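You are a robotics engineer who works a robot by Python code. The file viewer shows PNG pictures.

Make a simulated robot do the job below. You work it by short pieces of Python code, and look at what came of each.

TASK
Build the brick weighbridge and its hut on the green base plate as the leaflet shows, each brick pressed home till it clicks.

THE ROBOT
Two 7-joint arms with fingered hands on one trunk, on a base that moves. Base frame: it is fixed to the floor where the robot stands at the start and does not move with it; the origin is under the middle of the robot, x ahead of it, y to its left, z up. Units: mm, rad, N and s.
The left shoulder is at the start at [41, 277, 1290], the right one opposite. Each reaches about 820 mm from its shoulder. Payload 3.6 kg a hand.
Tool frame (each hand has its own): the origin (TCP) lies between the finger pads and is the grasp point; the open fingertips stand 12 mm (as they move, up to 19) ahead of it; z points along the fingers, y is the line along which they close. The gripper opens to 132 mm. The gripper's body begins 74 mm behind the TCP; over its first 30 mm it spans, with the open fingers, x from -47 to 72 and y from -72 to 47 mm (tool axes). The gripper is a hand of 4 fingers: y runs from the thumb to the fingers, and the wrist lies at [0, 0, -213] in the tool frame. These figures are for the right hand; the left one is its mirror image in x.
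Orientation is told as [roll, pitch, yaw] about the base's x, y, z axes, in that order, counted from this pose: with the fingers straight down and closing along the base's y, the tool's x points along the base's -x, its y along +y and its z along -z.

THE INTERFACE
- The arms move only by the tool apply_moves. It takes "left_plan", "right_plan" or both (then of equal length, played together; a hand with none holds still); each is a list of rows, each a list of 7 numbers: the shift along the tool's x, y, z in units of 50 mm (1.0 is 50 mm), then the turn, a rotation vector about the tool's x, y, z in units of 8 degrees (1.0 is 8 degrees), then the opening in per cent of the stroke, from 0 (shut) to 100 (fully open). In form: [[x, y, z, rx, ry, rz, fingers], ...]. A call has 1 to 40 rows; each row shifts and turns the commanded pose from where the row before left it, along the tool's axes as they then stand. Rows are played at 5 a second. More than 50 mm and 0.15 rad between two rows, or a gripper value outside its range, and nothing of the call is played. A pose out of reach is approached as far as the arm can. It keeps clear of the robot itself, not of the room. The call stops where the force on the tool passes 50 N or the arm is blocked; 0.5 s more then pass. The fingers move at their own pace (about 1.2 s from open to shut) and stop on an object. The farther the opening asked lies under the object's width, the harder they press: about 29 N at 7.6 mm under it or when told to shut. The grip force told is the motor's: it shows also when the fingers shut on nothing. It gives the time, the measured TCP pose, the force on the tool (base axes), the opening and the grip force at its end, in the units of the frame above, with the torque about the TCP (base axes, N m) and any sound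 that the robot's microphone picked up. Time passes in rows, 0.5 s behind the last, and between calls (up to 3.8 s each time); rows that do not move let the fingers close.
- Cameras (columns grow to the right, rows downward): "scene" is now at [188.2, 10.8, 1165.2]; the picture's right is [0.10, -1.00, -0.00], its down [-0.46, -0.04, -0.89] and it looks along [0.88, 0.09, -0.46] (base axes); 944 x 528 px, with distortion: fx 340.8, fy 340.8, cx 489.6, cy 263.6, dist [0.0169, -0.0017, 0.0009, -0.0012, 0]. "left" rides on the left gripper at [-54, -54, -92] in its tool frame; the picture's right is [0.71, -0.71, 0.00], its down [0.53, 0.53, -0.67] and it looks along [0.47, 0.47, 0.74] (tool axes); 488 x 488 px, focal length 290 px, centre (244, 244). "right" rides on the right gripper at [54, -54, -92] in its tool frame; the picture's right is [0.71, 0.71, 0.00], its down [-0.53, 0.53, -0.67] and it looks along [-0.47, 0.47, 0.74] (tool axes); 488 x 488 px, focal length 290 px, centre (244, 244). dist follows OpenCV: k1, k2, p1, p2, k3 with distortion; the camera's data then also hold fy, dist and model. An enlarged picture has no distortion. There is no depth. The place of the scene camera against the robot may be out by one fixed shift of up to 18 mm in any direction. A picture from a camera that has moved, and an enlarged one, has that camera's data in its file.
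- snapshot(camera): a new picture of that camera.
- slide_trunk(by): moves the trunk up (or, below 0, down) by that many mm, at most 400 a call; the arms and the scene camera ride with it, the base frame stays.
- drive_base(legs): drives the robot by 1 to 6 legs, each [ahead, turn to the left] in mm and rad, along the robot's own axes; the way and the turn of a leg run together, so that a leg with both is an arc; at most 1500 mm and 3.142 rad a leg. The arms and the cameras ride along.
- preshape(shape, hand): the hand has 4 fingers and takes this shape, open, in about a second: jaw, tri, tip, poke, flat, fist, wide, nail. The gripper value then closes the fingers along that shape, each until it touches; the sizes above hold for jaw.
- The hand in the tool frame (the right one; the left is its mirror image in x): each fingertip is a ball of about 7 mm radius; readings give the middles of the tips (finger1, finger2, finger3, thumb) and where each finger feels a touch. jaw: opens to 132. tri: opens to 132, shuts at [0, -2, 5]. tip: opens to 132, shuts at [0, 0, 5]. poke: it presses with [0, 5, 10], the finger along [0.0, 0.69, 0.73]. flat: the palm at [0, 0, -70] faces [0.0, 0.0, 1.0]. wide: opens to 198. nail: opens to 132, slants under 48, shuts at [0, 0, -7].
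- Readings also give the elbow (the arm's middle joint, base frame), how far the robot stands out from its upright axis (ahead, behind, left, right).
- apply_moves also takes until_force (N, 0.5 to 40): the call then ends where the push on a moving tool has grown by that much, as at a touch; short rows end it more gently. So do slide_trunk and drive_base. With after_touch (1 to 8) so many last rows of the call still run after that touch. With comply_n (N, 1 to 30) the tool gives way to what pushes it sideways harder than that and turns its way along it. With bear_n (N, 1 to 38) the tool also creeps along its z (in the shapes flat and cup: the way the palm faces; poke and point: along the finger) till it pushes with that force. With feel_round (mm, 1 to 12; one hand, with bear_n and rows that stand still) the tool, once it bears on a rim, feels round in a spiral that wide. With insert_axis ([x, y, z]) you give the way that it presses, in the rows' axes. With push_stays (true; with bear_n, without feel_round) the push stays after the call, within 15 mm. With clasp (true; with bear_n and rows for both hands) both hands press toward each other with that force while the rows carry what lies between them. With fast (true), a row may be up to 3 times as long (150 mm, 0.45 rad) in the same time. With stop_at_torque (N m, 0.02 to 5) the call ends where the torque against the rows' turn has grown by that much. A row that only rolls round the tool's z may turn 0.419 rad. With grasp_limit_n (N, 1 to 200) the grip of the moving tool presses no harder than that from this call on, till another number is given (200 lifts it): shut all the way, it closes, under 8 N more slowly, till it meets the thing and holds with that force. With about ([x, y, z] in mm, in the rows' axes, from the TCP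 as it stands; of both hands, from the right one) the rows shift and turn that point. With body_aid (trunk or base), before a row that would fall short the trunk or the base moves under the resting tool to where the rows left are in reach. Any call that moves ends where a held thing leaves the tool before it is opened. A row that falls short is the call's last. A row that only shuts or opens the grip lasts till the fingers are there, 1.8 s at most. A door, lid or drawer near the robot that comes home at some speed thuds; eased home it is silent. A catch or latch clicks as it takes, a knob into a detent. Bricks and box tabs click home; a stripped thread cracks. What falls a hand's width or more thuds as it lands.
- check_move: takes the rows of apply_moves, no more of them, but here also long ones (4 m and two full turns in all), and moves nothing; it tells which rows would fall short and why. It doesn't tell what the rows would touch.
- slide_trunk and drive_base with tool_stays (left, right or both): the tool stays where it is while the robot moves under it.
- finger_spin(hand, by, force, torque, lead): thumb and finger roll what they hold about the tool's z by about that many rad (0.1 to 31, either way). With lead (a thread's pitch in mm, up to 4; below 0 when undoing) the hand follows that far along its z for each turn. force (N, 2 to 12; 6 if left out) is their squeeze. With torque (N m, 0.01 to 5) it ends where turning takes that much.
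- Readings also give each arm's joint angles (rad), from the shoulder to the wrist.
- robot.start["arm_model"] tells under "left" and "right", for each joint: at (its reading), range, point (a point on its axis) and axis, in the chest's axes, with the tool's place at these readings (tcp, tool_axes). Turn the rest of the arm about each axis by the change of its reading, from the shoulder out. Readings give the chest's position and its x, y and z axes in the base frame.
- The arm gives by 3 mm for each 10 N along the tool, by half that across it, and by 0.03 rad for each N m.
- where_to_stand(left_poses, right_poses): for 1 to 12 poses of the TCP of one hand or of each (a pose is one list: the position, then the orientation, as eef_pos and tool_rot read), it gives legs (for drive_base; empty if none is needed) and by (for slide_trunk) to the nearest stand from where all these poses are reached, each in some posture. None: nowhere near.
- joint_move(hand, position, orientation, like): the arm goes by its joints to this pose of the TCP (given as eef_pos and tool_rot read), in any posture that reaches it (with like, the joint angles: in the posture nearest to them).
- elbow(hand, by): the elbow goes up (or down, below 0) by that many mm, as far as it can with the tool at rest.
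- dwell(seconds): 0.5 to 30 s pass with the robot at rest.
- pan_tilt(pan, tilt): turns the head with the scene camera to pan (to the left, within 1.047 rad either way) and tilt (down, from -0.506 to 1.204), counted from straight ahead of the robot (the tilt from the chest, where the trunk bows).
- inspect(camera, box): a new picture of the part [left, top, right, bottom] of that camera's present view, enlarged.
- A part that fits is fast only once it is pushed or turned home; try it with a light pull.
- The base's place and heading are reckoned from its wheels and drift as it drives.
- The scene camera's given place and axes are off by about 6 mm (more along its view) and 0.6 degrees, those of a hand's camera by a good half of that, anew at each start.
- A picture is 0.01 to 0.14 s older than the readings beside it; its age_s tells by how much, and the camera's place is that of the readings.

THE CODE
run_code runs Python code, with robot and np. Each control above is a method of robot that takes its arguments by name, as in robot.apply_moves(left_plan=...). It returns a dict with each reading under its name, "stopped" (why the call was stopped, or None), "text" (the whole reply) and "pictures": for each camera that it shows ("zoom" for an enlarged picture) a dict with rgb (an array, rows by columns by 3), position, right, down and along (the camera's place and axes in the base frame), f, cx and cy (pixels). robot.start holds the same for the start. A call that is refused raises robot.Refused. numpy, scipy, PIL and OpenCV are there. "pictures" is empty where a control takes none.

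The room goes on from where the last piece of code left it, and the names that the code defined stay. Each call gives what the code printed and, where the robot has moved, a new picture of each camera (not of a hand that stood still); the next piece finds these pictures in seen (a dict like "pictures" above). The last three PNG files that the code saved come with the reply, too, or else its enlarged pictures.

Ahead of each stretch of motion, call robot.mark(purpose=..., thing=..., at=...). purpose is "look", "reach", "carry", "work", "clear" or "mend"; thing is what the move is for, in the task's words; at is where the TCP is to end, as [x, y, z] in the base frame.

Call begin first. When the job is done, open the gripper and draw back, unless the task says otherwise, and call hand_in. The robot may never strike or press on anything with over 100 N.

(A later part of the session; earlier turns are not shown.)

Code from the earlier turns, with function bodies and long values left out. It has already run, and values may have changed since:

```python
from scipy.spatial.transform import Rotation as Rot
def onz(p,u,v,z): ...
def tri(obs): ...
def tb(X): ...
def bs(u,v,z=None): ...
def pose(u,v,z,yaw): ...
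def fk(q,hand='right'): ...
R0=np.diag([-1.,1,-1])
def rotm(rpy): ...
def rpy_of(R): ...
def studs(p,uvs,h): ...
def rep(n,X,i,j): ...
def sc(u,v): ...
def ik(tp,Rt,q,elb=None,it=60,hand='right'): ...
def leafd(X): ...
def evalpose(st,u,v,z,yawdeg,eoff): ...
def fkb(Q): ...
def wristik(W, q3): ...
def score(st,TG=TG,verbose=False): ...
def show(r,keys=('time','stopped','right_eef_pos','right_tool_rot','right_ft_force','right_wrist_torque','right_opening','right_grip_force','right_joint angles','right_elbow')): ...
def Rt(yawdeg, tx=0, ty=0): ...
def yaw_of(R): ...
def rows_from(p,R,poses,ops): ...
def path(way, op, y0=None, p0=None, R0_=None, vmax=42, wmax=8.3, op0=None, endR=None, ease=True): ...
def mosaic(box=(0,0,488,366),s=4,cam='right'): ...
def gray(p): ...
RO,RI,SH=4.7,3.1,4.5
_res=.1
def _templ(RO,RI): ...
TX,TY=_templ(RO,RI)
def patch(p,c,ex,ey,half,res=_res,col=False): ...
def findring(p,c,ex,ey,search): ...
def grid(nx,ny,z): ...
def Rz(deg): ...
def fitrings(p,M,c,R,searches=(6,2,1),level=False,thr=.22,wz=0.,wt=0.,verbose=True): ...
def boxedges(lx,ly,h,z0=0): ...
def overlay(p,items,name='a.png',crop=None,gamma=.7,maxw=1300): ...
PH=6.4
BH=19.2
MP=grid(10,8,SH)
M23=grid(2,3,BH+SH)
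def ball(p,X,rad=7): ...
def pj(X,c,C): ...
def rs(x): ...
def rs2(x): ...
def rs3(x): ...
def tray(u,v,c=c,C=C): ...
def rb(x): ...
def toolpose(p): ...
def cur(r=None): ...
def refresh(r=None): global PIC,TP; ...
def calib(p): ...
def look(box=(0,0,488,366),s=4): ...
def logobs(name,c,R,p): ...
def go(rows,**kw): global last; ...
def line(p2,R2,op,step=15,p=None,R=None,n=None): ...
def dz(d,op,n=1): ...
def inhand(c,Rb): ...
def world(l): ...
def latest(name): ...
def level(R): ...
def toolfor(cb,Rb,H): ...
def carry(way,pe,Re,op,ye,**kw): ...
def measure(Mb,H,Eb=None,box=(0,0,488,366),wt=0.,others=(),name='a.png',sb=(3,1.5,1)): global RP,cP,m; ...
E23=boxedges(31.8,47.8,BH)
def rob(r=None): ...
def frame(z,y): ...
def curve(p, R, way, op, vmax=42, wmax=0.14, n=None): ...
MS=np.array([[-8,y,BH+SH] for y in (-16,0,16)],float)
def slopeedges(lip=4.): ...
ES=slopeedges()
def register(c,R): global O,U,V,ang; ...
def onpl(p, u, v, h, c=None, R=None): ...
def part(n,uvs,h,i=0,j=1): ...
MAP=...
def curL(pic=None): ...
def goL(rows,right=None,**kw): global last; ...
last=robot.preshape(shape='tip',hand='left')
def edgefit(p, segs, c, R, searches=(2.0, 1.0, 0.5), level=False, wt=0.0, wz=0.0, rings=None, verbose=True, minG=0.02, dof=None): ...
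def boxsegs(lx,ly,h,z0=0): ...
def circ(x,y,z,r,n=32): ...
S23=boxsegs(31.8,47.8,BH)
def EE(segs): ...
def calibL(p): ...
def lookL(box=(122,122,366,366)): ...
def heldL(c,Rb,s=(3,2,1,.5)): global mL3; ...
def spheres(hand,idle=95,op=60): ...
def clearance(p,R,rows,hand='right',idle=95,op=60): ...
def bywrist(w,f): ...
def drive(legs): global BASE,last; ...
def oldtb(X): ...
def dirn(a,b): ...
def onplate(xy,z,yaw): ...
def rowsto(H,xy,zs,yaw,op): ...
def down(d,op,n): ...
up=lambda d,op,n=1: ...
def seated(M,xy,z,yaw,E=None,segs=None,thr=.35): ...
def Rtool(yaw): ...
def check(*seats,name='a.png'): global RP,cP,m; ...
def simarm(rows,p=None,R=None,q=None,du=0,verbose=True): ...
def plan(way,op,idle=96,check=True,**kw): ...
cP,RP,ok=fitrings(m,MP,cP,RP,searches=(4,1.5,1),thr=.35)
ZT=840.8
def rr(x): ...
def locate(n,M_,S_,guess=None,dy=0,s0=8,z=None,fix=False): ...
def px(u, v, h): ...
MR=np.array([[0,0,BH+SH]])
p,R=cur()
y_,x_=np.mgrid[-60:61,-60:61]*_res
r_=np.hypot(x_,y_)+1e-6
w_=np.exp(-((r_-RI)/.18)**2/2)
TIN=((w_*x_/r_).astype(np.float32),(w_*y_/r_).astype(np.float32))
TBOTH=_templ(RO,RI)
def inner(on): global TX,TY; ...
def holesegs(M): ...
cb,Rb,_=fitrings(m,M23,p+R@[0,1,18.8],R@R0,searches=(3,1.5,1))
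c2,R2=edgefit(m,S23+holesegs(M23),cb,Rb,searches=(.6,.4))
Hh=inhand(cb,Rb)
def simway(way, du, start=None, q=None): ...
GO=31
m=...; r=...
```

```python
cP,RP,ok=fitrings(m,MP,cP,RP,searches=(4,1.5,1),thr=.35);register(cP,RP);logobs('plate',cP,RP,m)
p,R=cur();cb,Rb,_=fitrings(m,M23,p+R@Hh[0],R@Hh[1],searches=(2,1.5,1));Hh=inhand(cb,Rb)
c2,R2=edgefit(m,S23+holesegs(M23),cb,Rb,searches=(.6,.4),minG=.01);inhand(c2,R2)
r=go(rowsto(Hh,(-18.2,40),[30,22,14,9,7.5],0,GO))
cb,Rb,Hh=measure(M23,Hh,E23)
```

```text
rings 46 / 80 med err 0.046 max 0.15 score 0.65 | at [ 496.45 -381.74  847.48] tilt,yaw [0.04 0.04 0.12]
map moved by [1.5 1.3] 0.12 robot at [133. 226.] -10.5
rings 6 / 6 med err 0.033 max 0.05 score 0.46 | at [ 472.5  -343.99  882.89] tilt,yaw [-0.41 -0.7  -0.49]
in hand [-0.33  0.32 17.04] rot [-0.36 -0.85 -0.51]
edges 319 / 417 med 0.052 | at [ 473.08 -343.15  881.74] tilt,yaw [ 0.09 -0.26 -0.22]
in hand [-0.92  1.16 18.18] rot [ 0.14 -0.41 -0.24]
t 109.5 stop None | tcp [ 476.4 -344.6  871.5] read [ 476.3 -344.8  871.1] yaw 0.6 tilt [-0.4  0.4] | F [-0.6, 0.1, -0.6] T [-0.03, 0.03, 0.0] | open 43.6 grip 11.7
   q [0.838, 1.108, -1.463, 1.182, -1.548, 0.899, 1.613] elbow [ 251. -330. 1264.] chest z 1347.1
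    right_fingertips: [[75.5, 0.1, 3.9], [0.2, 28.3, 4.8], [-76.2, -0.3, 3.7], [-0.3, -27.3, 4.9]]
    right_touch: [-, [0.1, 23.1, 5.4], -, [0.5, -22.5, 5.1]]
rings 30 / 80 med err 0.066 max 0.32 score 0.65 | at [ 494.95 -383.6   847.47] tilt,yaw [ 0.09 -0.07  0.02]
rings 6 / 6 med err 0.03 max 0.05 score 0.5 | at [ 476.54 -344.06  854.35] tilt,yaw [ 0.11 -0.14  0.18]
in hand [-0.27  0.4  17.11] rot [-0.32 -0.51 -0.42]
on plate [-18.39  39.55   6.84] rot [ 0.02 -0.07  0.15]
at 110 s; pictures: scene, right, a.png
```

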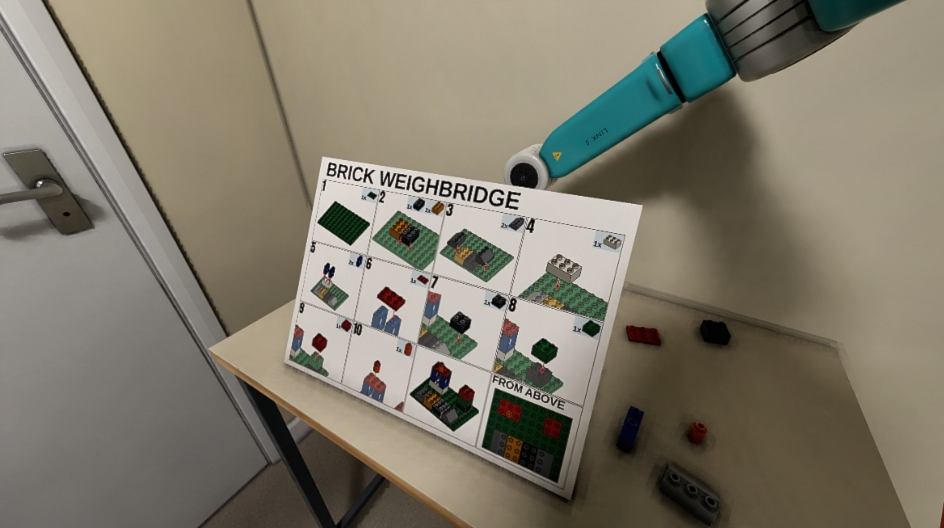

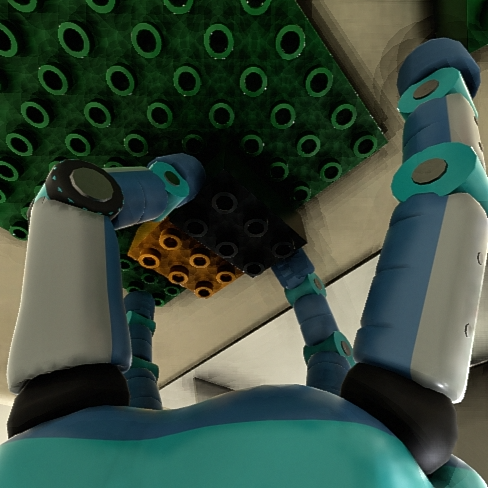

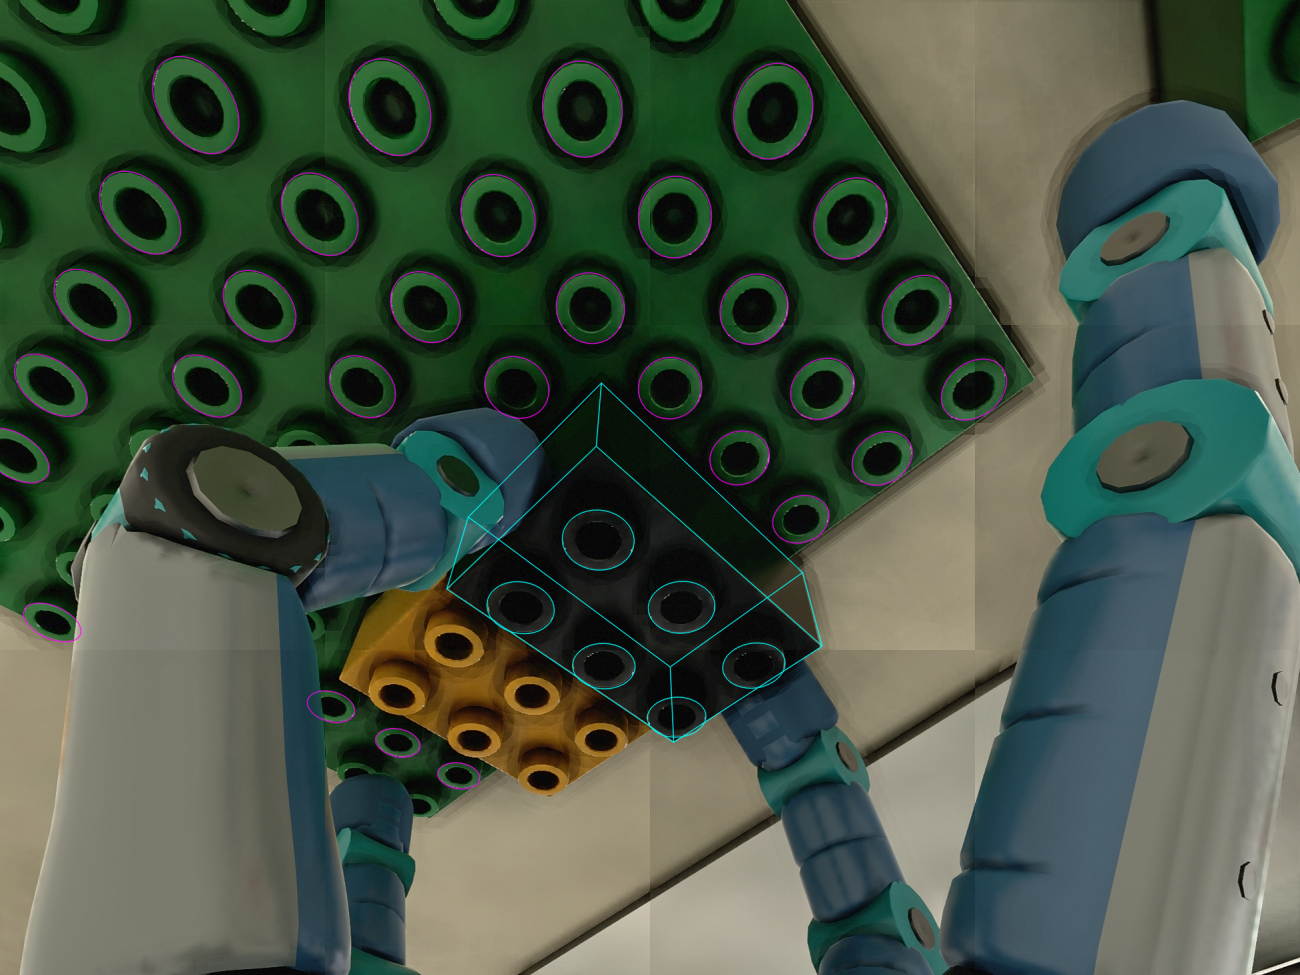

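```python
Hh=(Hh[0]+[-.15,.2,.25],Hh[1])
robot.mark(purpose='work',thing='black 2x3 brick, pressed home',at=list(toolfor(*onplate((-16,40),0,0),Hh)[0]))
r=go(rowsto(Hh,(-16,40),[6.6,6.2,5,4,3,2,1,0],0,GO),until_force=4)
cb,Rb,Hh=measure(M23,Hh,E23)
```

```text
t 111.8 stop stopped in row 8 (right hand): the force on the tool changed by as much as was asked; the commanded pose now lies on the row's line, as far along as the tool got | tcp [ 478.8 -344.   867.5] read [ 479.2 -343.8  866.9] yaw 0.6 tilt [-0.2  0.9] | F [0.0, 0.6, 2.5] T [-0.01, -0.01, -0.04] | open 43.9 grip 11.5
   q [0.84, 1.084, -1.463, 1.148, -1.546, 0.906, 1.606] elbow [ 258. -326. 1263.] chest z 1347.1
    right_fingertips: [[75.5, 0.1, 3.9], [0.2, 28.3, 4.8], [-76.2, -0.3, 3.7], [-0.3, -27.3, 4.9]]
    right_touch: [-, [-0.5, 23.7, 5.3], -, [0.1, -22.9, 5.6]]
    stopped in row 8 (right hand): the force on the tool changed by as much as was asked; the commanded pose now lies on the row's line, as far along as the tool got
rings 29 / 80 med err 0.055 max 0.35 score 0.65 | at [ 494.67 -383.35  847.28] tilt,yaw [ 0.08  0.06 -0.01]
rings 6 / 6 med err 0.028 max 0.04 score 0.5 | at [ 478.96 -343.35  850.74] tilt,yaw [ 0.04 -0.06 -0.1 ]
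in hand [-0.47  0.59 16.8 ] rot [-0.15 -0.99 -0.7 ]
on plate [-15.72  40.01   3.38] rot [-0.04 -0.12 -0.09]
at 112 s; pictures: scene, right, a.png
```

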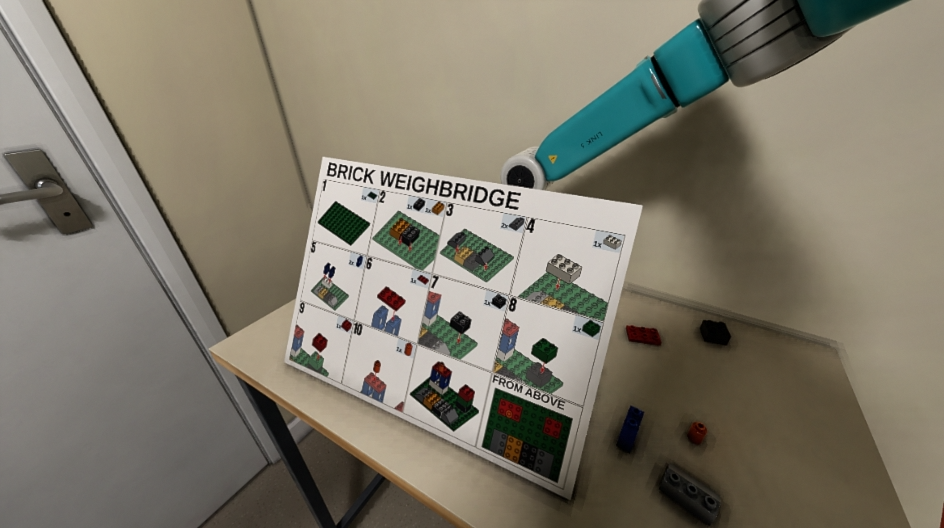

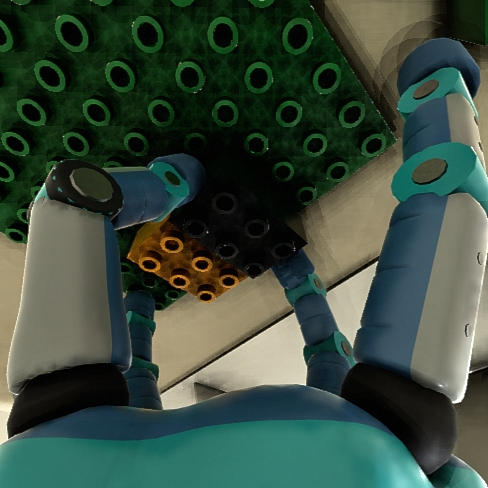

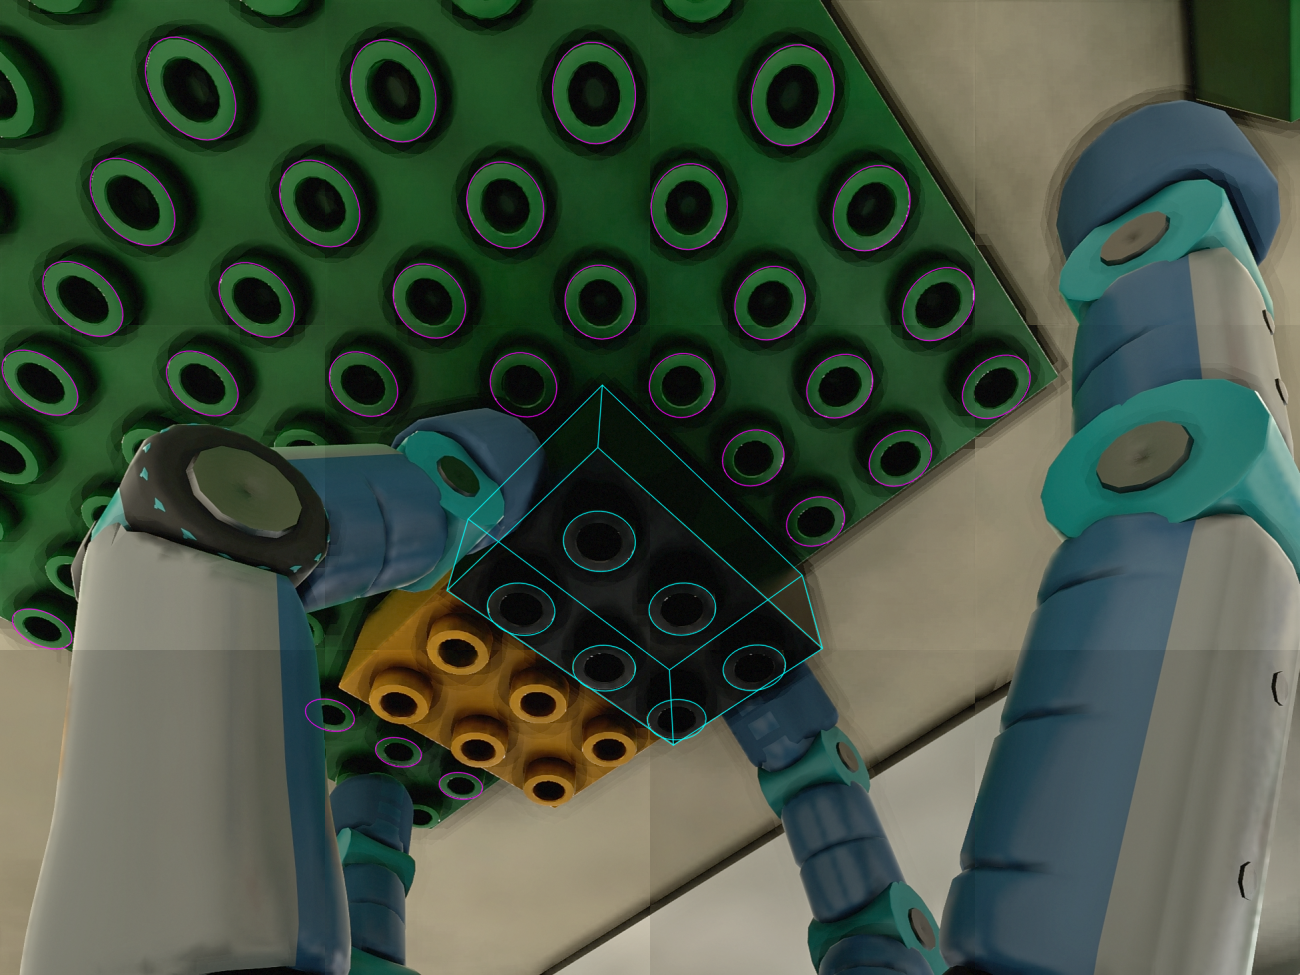

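```python
GO=27
r=go(down(14,GO,12),until_force=25,grasp_limit_n=22)
cb,Rb,Hh=measure(M23,Hh,E23,sb=(4,1.5,1))
```

```text
t 114.6 stop None | tcp [ 479.4 -343.1  862.6] read [ 479.5 -345.   861.8] yaw 0.4 tilt [0.2 0.7] | F [-4.4, -1.3, 20.2] T [-0.06, -0.04, -0.04] | open 44.3 grip 21.8
   q [0.833, 1.065, -1.463, 1.117, -1.548, 0.899, 1.595] elbow [ 260. -322. 1254.] chest z 1346.2
    right_fingertips: [[75.0, -0.6, 4.1], [-0.6, 28.4, 4.6], [-76.2, -0.3, 3.7], [0.0, -26.3, 4.0]]
    right_touch: [-, [0.1, 26.0, 3.7], -, [-0.8, -23.7, 4.9]]
    heard: click
rings 28 / 80 med err 0.067 max 0.24 score 0.63 | at [ 495.09 -382.06  847.91] tilt,yaw [ 0.02  0.   -0.06]
rings 6 / 6 med err 0.04 max 0.06 score 0.51 | at [ 479.25 -342.04  847.97] tilt,yaw [ 0.02 -0.25 -0.09]
in hand [-0.04  1.1  14.66] rot [ 0.26 -0.94 -0.47]
on plate [-15.88  40.01   0.05] rot [-0.01 -0.25 -0.02]
at 115 s; pictures: scene, right, a.png
```

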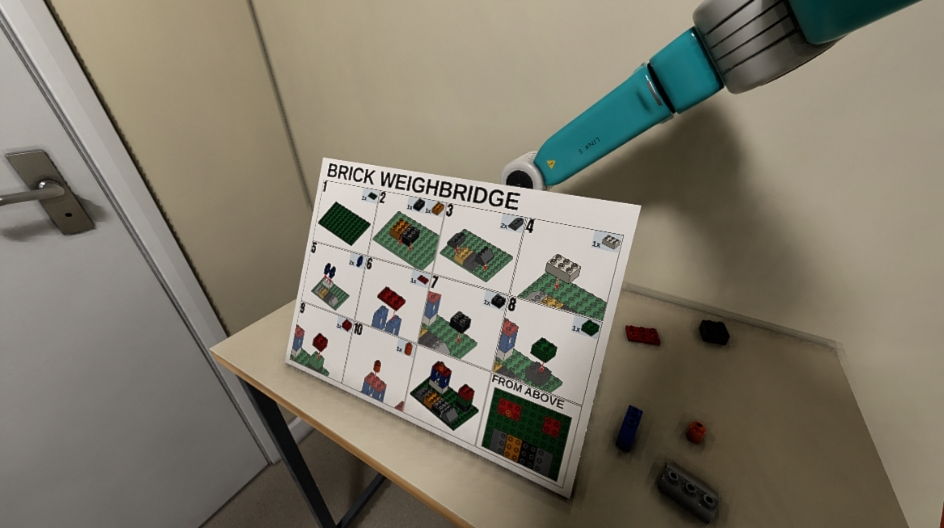

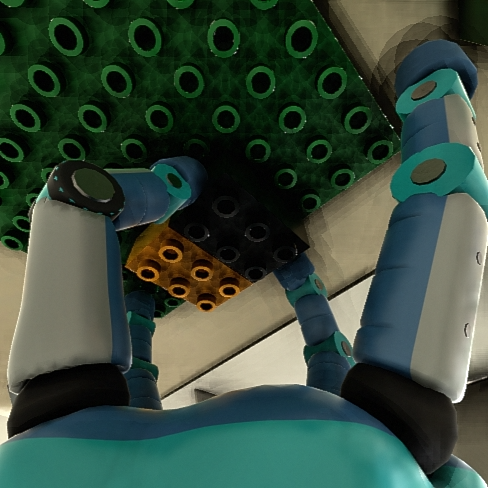

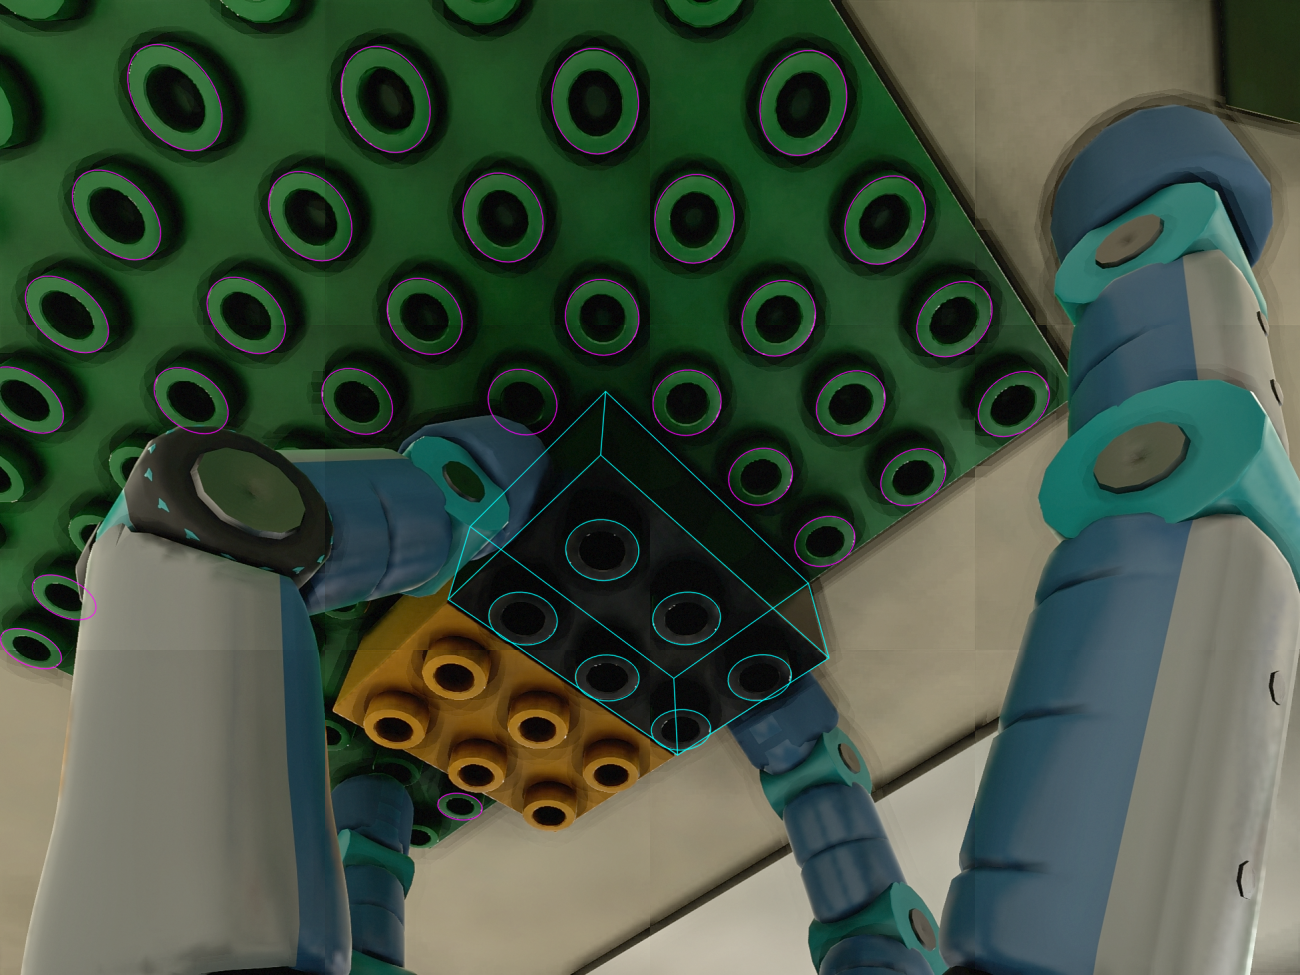

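```python
def release(op,unload,rise=30):
    return go(up(unload,GO)+[[0,0,0,0,0,0,op]]+up(5,op)+up(rise-5,op,2))
robot.mark(purpose='clear',thing='black 2x3 brick',at=list(bs(479,-343,895)))
r=release(44,8)
check((M23,(-16,40),0,0,E23),(M23,(16,40),0,0,E23))
robot.mark(purpose='reach',thing='grey slope (near)',at=list(bs(192,-143,858)))
rows=plan([[420,-343,925,8],[255,-305,935,55],[200,-190,925,76],[192,-148,895,78.5]],57,endR=Rt(78.5,0,-10.5))
```

```text
t 116.9 stop None | tcp [ 480.3 -345.   889. ] read [ 478.5 -344.5  889.5] yaw 0.4 tilt [0.  0.9] | F [-0.3, 0.8, 0.1] T [-0.04, -0.02, 0.0] | open 59.9 grip 0.0
   q [0.866, 1.141, -1.457, 1.229, -1.555, 0.937, 1.639] elbow [ 248. -334. 1277.] chest z 1346.3
    right_fingertips: [[95.7, -0.1, -9.5], [0.4, 36.3, 5.0], [-96.5, -0.3, -9.0], [-0.3, -36.5, 4.8]]
rings 37 / 80 med err 0.046 max 0.25 score 0.66 | at [ 496.59 -383.83  846.31] tilt,yaw [-0.1  -0.01 -0.18]
  seat (-16, 40) rings 6 off [ 0.21 -0.18  0.11] rot [-0.31 -0.54 -0.15]
  seat (16, 40) rings 6 off [ 0.07 -0.02 -0.06] rot [-0.11  0.01 -0.03]
  tcp on plate [-16.4  38.7  42.8]
13 rows; clear of leaflet 50 (row 8 ) of wall 54 (row 3 )
sim: err 0.0 arm-leaflet 84 elbow-wall 57 min|q6| 0.47 margin 0.14 end q [ 0.37  1.52 -1.61  2.35 -2.68  0.68  1.39] elbow [ 104. -370. 1313.]
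every row is in reach
at 117 s; pictures: scene, right, left, a.png
```

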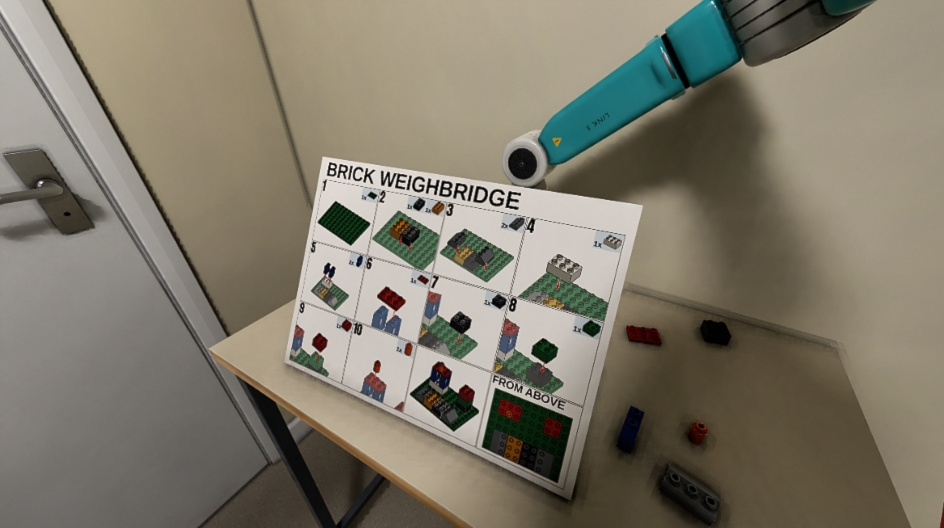

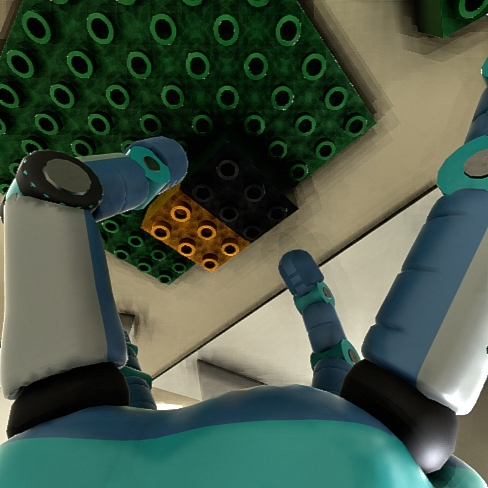

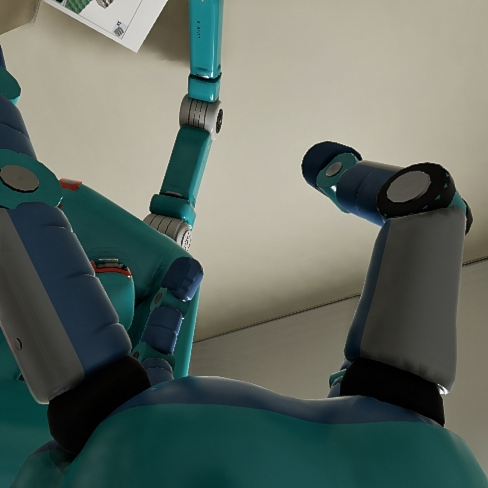

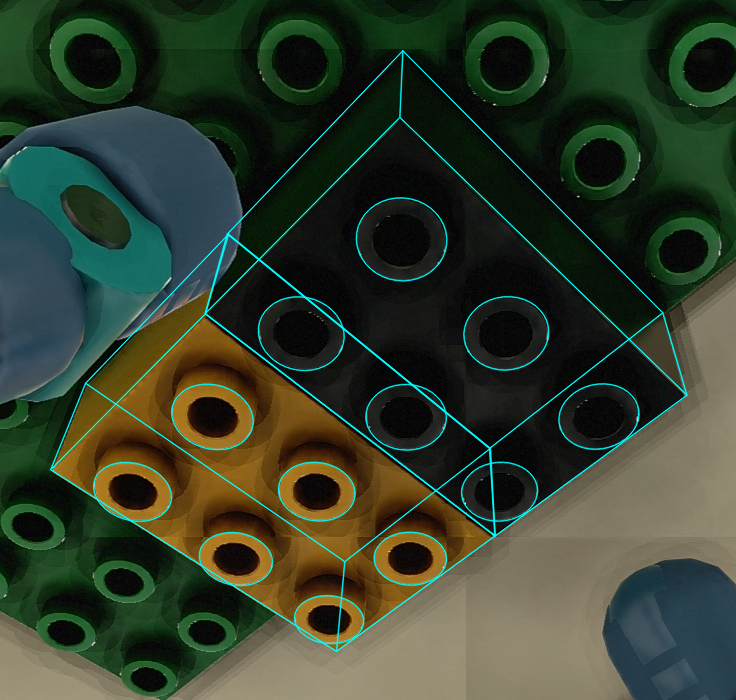

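```python
r=go(rows)
m=look()
u,v,y=MAP['slopeN'];cs,Rs,ok=fitrings(m,MS,bs(u,v,ZT),Rz(y),searches=(6,3,1),level=True,wz=.1)
overlay(m,[(cs,Rs,MS,ES,(0,255,255)),(bs(*MAP['round'],ZT),Rz(0),MR,[circ(0,0,0,7.9),circ(0,0,BH,7.9)],(255,0,0))])
```

```text
t 120.0 stop None | tcp [ 191.6 -147.   897.1] read [ 190.4 -147.   895.4] yaw 78.4 tilt [  0.1 -11. ] | F [-0.4, -0.1, -1.0] T [0.01, -0.03, 0.02] | open 75.8 grip 0.0
   q [0.342, 1.531, -1.581, 2.361, -2.676, 0.668, 1.382] elbow [ 100. -369. 1314.] chest z 1346.4
    right_fingertips: [[95.7, -0.1, -9.5], [-0.8, 44.7, 5.4], [-96.5, -0.3, -9.0], [0.7, -44.6, 5.0]]
rings 3 / 3 med err 0.043 max 0.05 score 0.42 | at [ 198.81 -148.25  841.68] tilt,yaw [  -0.    0. -102.]
at 120 s; pictures: scene, right, a.png
```

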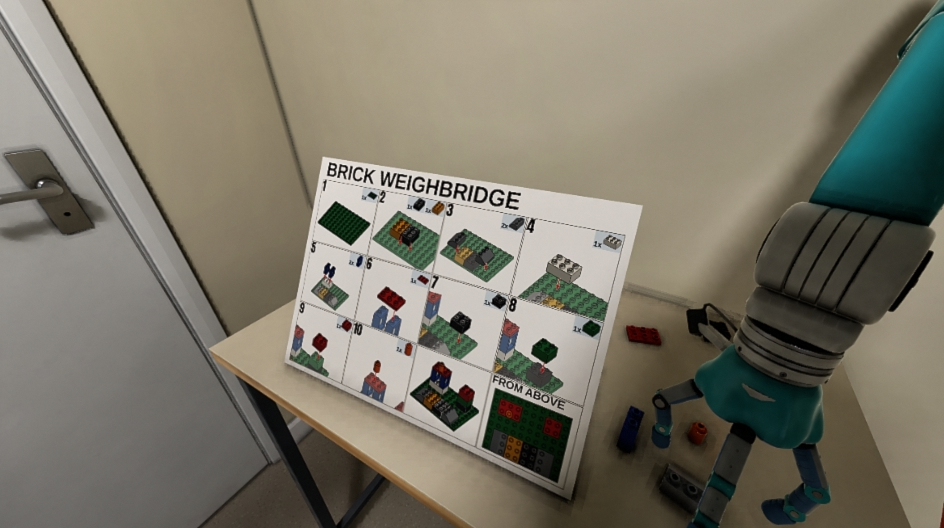

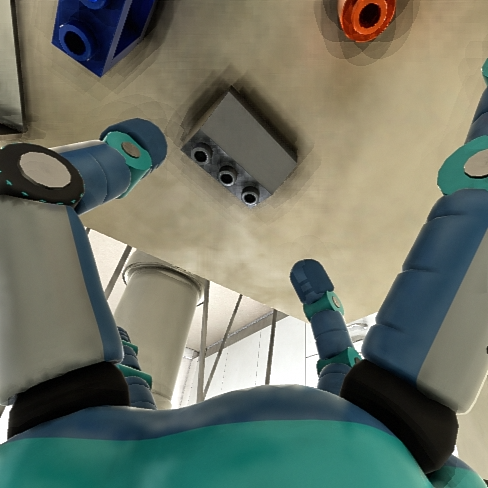

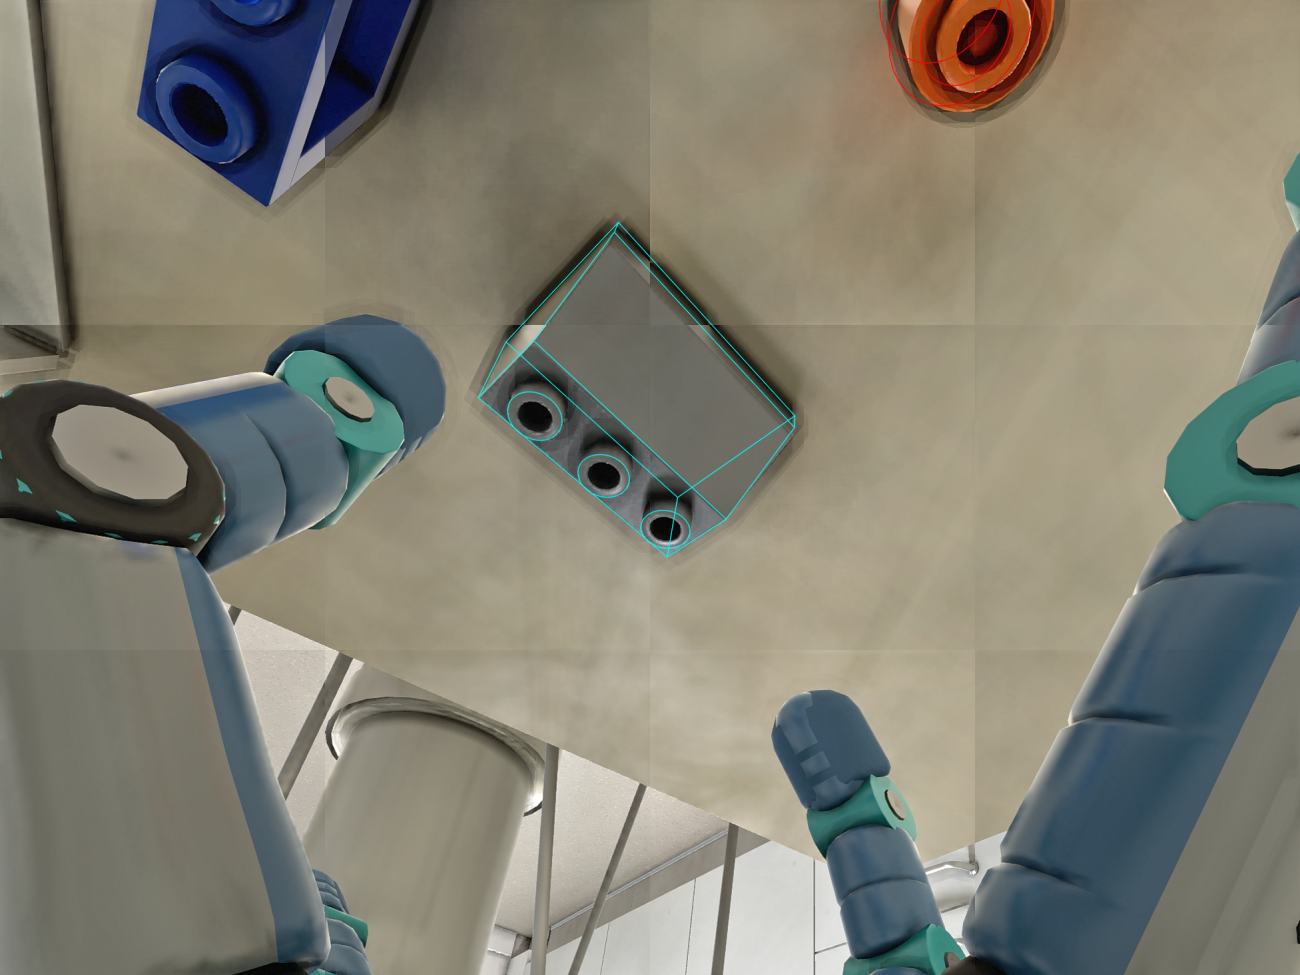

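```python
def slopesegs(lip=7.7,a=15.8,b=23.8):
    pr=[(-a,0),(a,0),(a,lip),(0,BH),(-a,BH)];N=[(0,0,-1),(1,0,0),(BH-lip,0,a),(0,0,1),(-1,0,0)];N=[np.array(n)/np.linalg.norm(n) for n in N];E=[]
    for i in range(5):
        p_,q_=pr[i],pr[(i+1)%5]
        for s in (-1,1): E.append(([(p_[0],s*b,p_[1]),(q_[0],s*b,q_[1])],[N[i],(0,s,0)]))
        E.append(([(p_[0],-b,p_[1]),(p_[0],b,p_[1])],[N[i],N[i-1]]))
    return E
for lip in (6.4,7.7,9): c2,R2=edgefit(m,slopesegs(lip),cs,Rs,searches=(.8,.4),rings=MS,level=True,minG=.01)
SS=slopesegs(7.7);ES=EE(SS);cs,Rs=edgefit(m,SS,cs,Rs,searches=(.8,.4),rings=MS,level=True,minG=.01)
overlay(m,[(cs,Rs,MS,ES,(0,255,255))],'b.png',crop='auto')
cr=onz(m,985*1952/1300,37*1952/1300,cs[2]+23.7)-[0,0,23.7];print('round in slope frame',Rs.T@(cr-cs),tb(cr))
```

```text
edges 209 / 296 med 0.062 | at [ 198.67 -147.42  840.74] tilt,yaw [  -0.02    0.01 -101.6 ]
edges 226 / 296 med 0.076 | at [ 198.69 -147.54  840.85] tilt,yaw [  -0.02    0.02 -101.54]
edges 199 / 298 med 0.056 | at [ 198.67 -147.36  840.62] tilt,yaw [  -0.02    0.02 -101.58]
edges 226 / 296 med 0.076 | at [ 198.69 -147.54  840.85] tilt,yaw [  -0.02    0.02 -101.54]
round in slope frame [70.803 12.394  0.025] [ 196.671 -219.393  840.855]
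at 120 s; pictures: b.png
```

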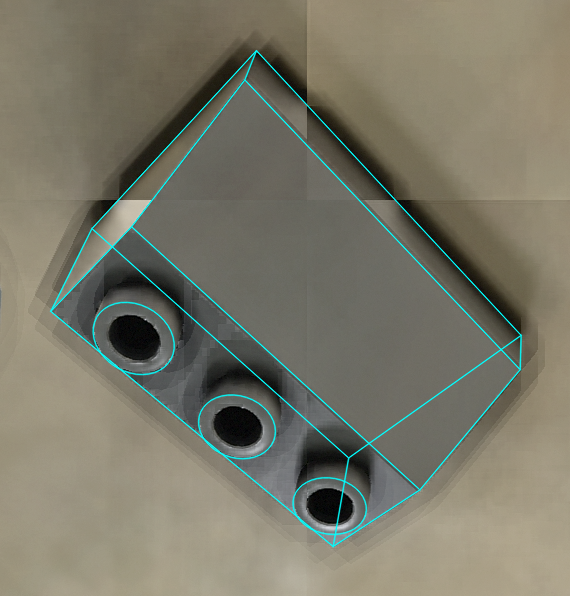

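```python
def slopegrasp(cs,Rs,ysh,th=10.5,xc=-3.5,h=13.3):
    Rg=Rs@Rot.from_euler('z',180,degrees=True).as_matrix()@R0@Rot.from_euler('y',-th,degrees=True).as_matrix()
    return cs+Rs@[xc,ysh,h]-5*Rg[:,2],Rg
pg,Rg=slopegrasp(cs,Rs,-8.5);print(tb(pg))
p,R=cur();rows,_=curve(p,R,[(pg+[0,0,28],Rg),(pg,Rg)],57,vmax=10)
r=go(rows,until_force=4)
GO=31
if r['stopped'] is None:
    r=go([[0,0,0,0,0,0,GO]]*6,grasp_limit_n=12)
m=look((122,0,488,366));p,R=cur();cs2,Rs2,_=fitrings(m,MS,cs+Rs@[0,-8.5,0],Rs,searches=(4,2,1),level=True,wz=.1)
cs2,Rs2=edgefit(m,SS,cs2,Rs2,searches=(1.2,.8,.4),rings=MS,minG=.01);Hh=inhand(cs2,Rs2)
overlay(m,[(cs2,Rs2,MS,ES,(0,255,255)),(cr,Rz(0),MR,[circ(0,0,0,7.9),circ(0,0,BH,7.9)],(255,0,0))])
```

```text
[ 190.884 -143.311  859.075]
t 122.0 stop None | tcp [ 190.  -143.3  858.2] read [ 191.3 -143.8  858.6] yaw 78.8 tilt [ -0.1 -10.3] | F [1.0, -0.5, 0.3] T [0.02, -0.02, -0.01] | open 75.8 grip 0.0
   q [0.295, 1.417, -1.569, 2.246, -2.717, 0.675, 1.388] elbow [ 103. -364. 1280.] chest z 1346.4
    right_fingertips: [[95.7, -0.1, -9.5], [-0.8, 44.7, 5.4], [-96.5, -0.3, -9.0], [0.7, -44.6, 5.0]]
t 124.4 stop None | tcp [ 190.5 -143.7  858.6] read [ 189.7 -144.6  858.8] yaw 78.6 tilt [ -0.1 -10. ] | F [0.1, -1.0, 2.6] T [-0.23, -0.02, -0.01] | open 46.3 grip 12.1
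   q [0.297, 1.417, -1.567, 2.25, -2.717, 0.684, 1.389] elbow [ 104. -363. 1276.] chest z 1346.4
    right_mean force: [-0.07, -0.24, 0.59]
    right_fingertips: [[84.2, 0.0, -1.0], [-0.1, 27.4, 3.8], [-77.4, -0.2, 3.3], [-0.3, -27.3, 4.2]]
    right_touch: [[85.2, -0.3, 3.9], [0.0, 24.3, 4.3], -, [-0.3, -23.8, 3.3]]
rings 3 / 3 med err 0.018 max 0.02 score 0.35 | at [ 189.78 -147.33  841.65] tilt,yaw [  -0.02    0.02 -101.68]
edges 153 / 296 med 0.107 | at [ 189.32 -146.39  840.91] tilt,yaw [  -0.54    0.34 -101.27]
in hand [ 5.96  0.59 16.92] rot [  -0.48   -9.7  -179.83]
at 124 s; pictures: scene, right, a.png
```

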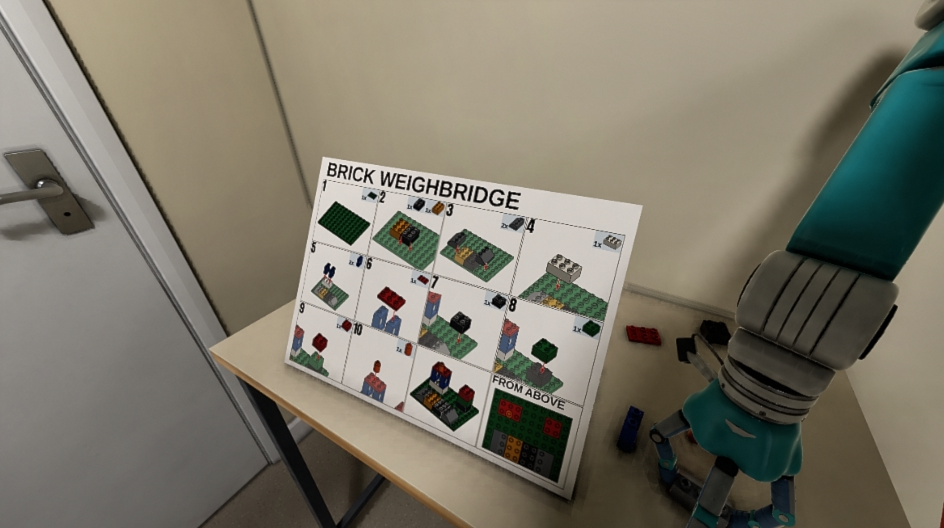

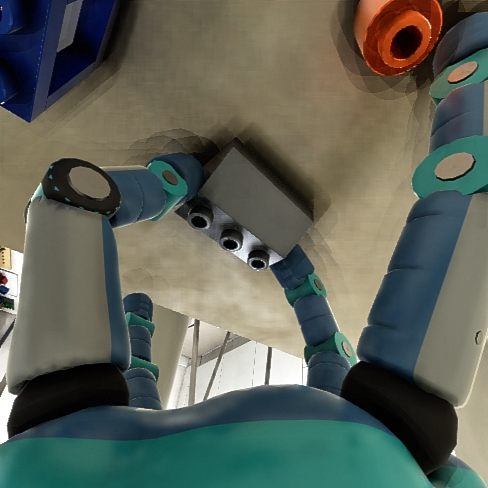

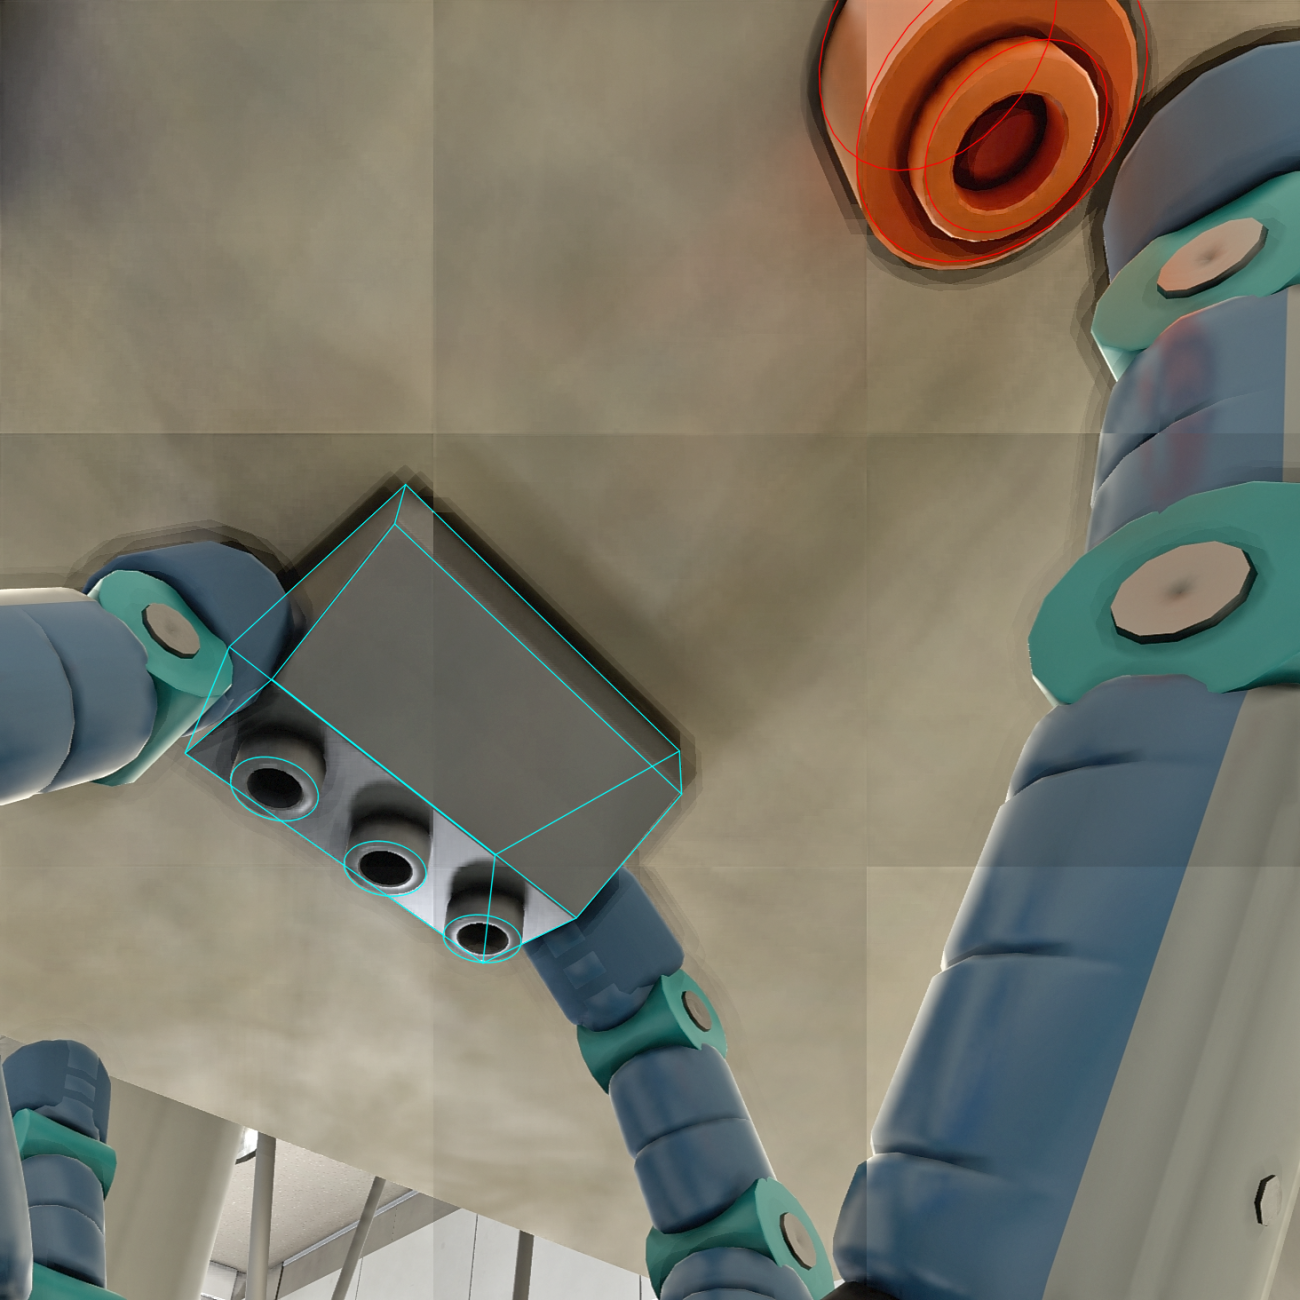

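```python
MAP['round']=tuple(tb(cr)[:2])
pe,Re=toolfor(*onplate((-51,0),48,180),Hh);print(tb(pe),yaw_of(Re))
robot.mark(purpose='carry',thing='grey slope (right ramp)',at=list(toolfor(*onplate((-48,40),0,180),Hh)[0]))
rows=plan([[191,-145,885,78.6],[205,-215,935,70],[290,-335,935,35],list(tb(pe))+[yaw_of(Re)]],GO,idle=77,endR=Re,vmax=32)
r=go(rows)
def measure2(M_,S_,H,s=(1.2,.8,.4),others=(),sb=(2.5,1.5,1),thr=.25,name='a.png'):
    global cP,RP,m
    m=look();p,R=cur()
    cP,RP,ok=fitrings(m,MP,cP,RP,searches=(6,3,1.5,1),thr=.35);logobs('plate',cP,RP,m)
    cb,Rb,_=fitrings(m,M_,p+R@H[0],R@H[1],searches=sb,wt=.3,wz=.05,thr=thr,verbose=False)
    cb,Rb=edgefit(m,S_,cb,Rb,searches=s,rings=M_,minG=.01);H=inhand(cb,Rb)
    print('on plate',np.round(RP.T@(cb-cP),2),'rot',np.round(Rot.from_matrix(RP.T@Rb).as_euler('xyz',degrees=True),2))
    overlay(m,[(cP,RP,MP[ok],None,(255,0,255)),(cb,Rb,M_,EE(S_),(0,255,255))]+list(others),name);return cb,Rb,H
cb,Rb,Hh=measure2(MS,SS,Hh)
```

```text
[ 448.606 -384.015  911.995] -0.2556795730513735
15 rows; clear of leaflet 62 (row 4 ) of wall 20 (row 12 )
sim: err 0.0 arm-leaflet 95 elbow-wall 57 min|q6| 0.4 margin 0.13 end q [ 0.79  1.36 -1.47  1.42 -1.56  0.68  1.63] elbow [ 195. -360. 1312.]
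every row is in reach
t 127.9 stop None | tcp [ 449.  -383.2  911.1] read [ 447.8 -383.   911.3] yaw -0.3 tilt [ 0.2 -9.8] | F [-0.5, -0.9, 0.6] T [0.0, -0.02, 0.0] | open 46.1 grip 11.3
   q [0.798, 1.363, -1.482, 1.422, -1.546, 0.67, 1.627] elbow [ 194. -361. 1316.] chest z 1346.1
    right_fingertips: [[77.0, -0.5, 2.7], [-0.1, 27.4, 3.8], [-75.7, 0.3, 3.6], [-0.3, -27.3, 4.2]]
    right_touch: [-, [-0.6, 24.5, 3.3], -, [-0.7, -24.3, 4.4]]
rings 38 / 80 med err 0.039 max 0.11 score 0.66 | at [ 495.51 -382.81  847.06] tilt,yaw [ 0.15  0.07 -0.12]
edges 179 / 296 med 0.089 | at [ 445.74 -382.91  893.57] tilt,yaw [  0.11   0.06 179.7 ]
in hand [ 6.19  0.35 16.73] rot [  -0.11   -9.72 -179.92]
on plate [-49.84  -0.08  46.45] rot [  0.26   0.13 179.82]
at 128 s; pictures: scene, right, a.png
```

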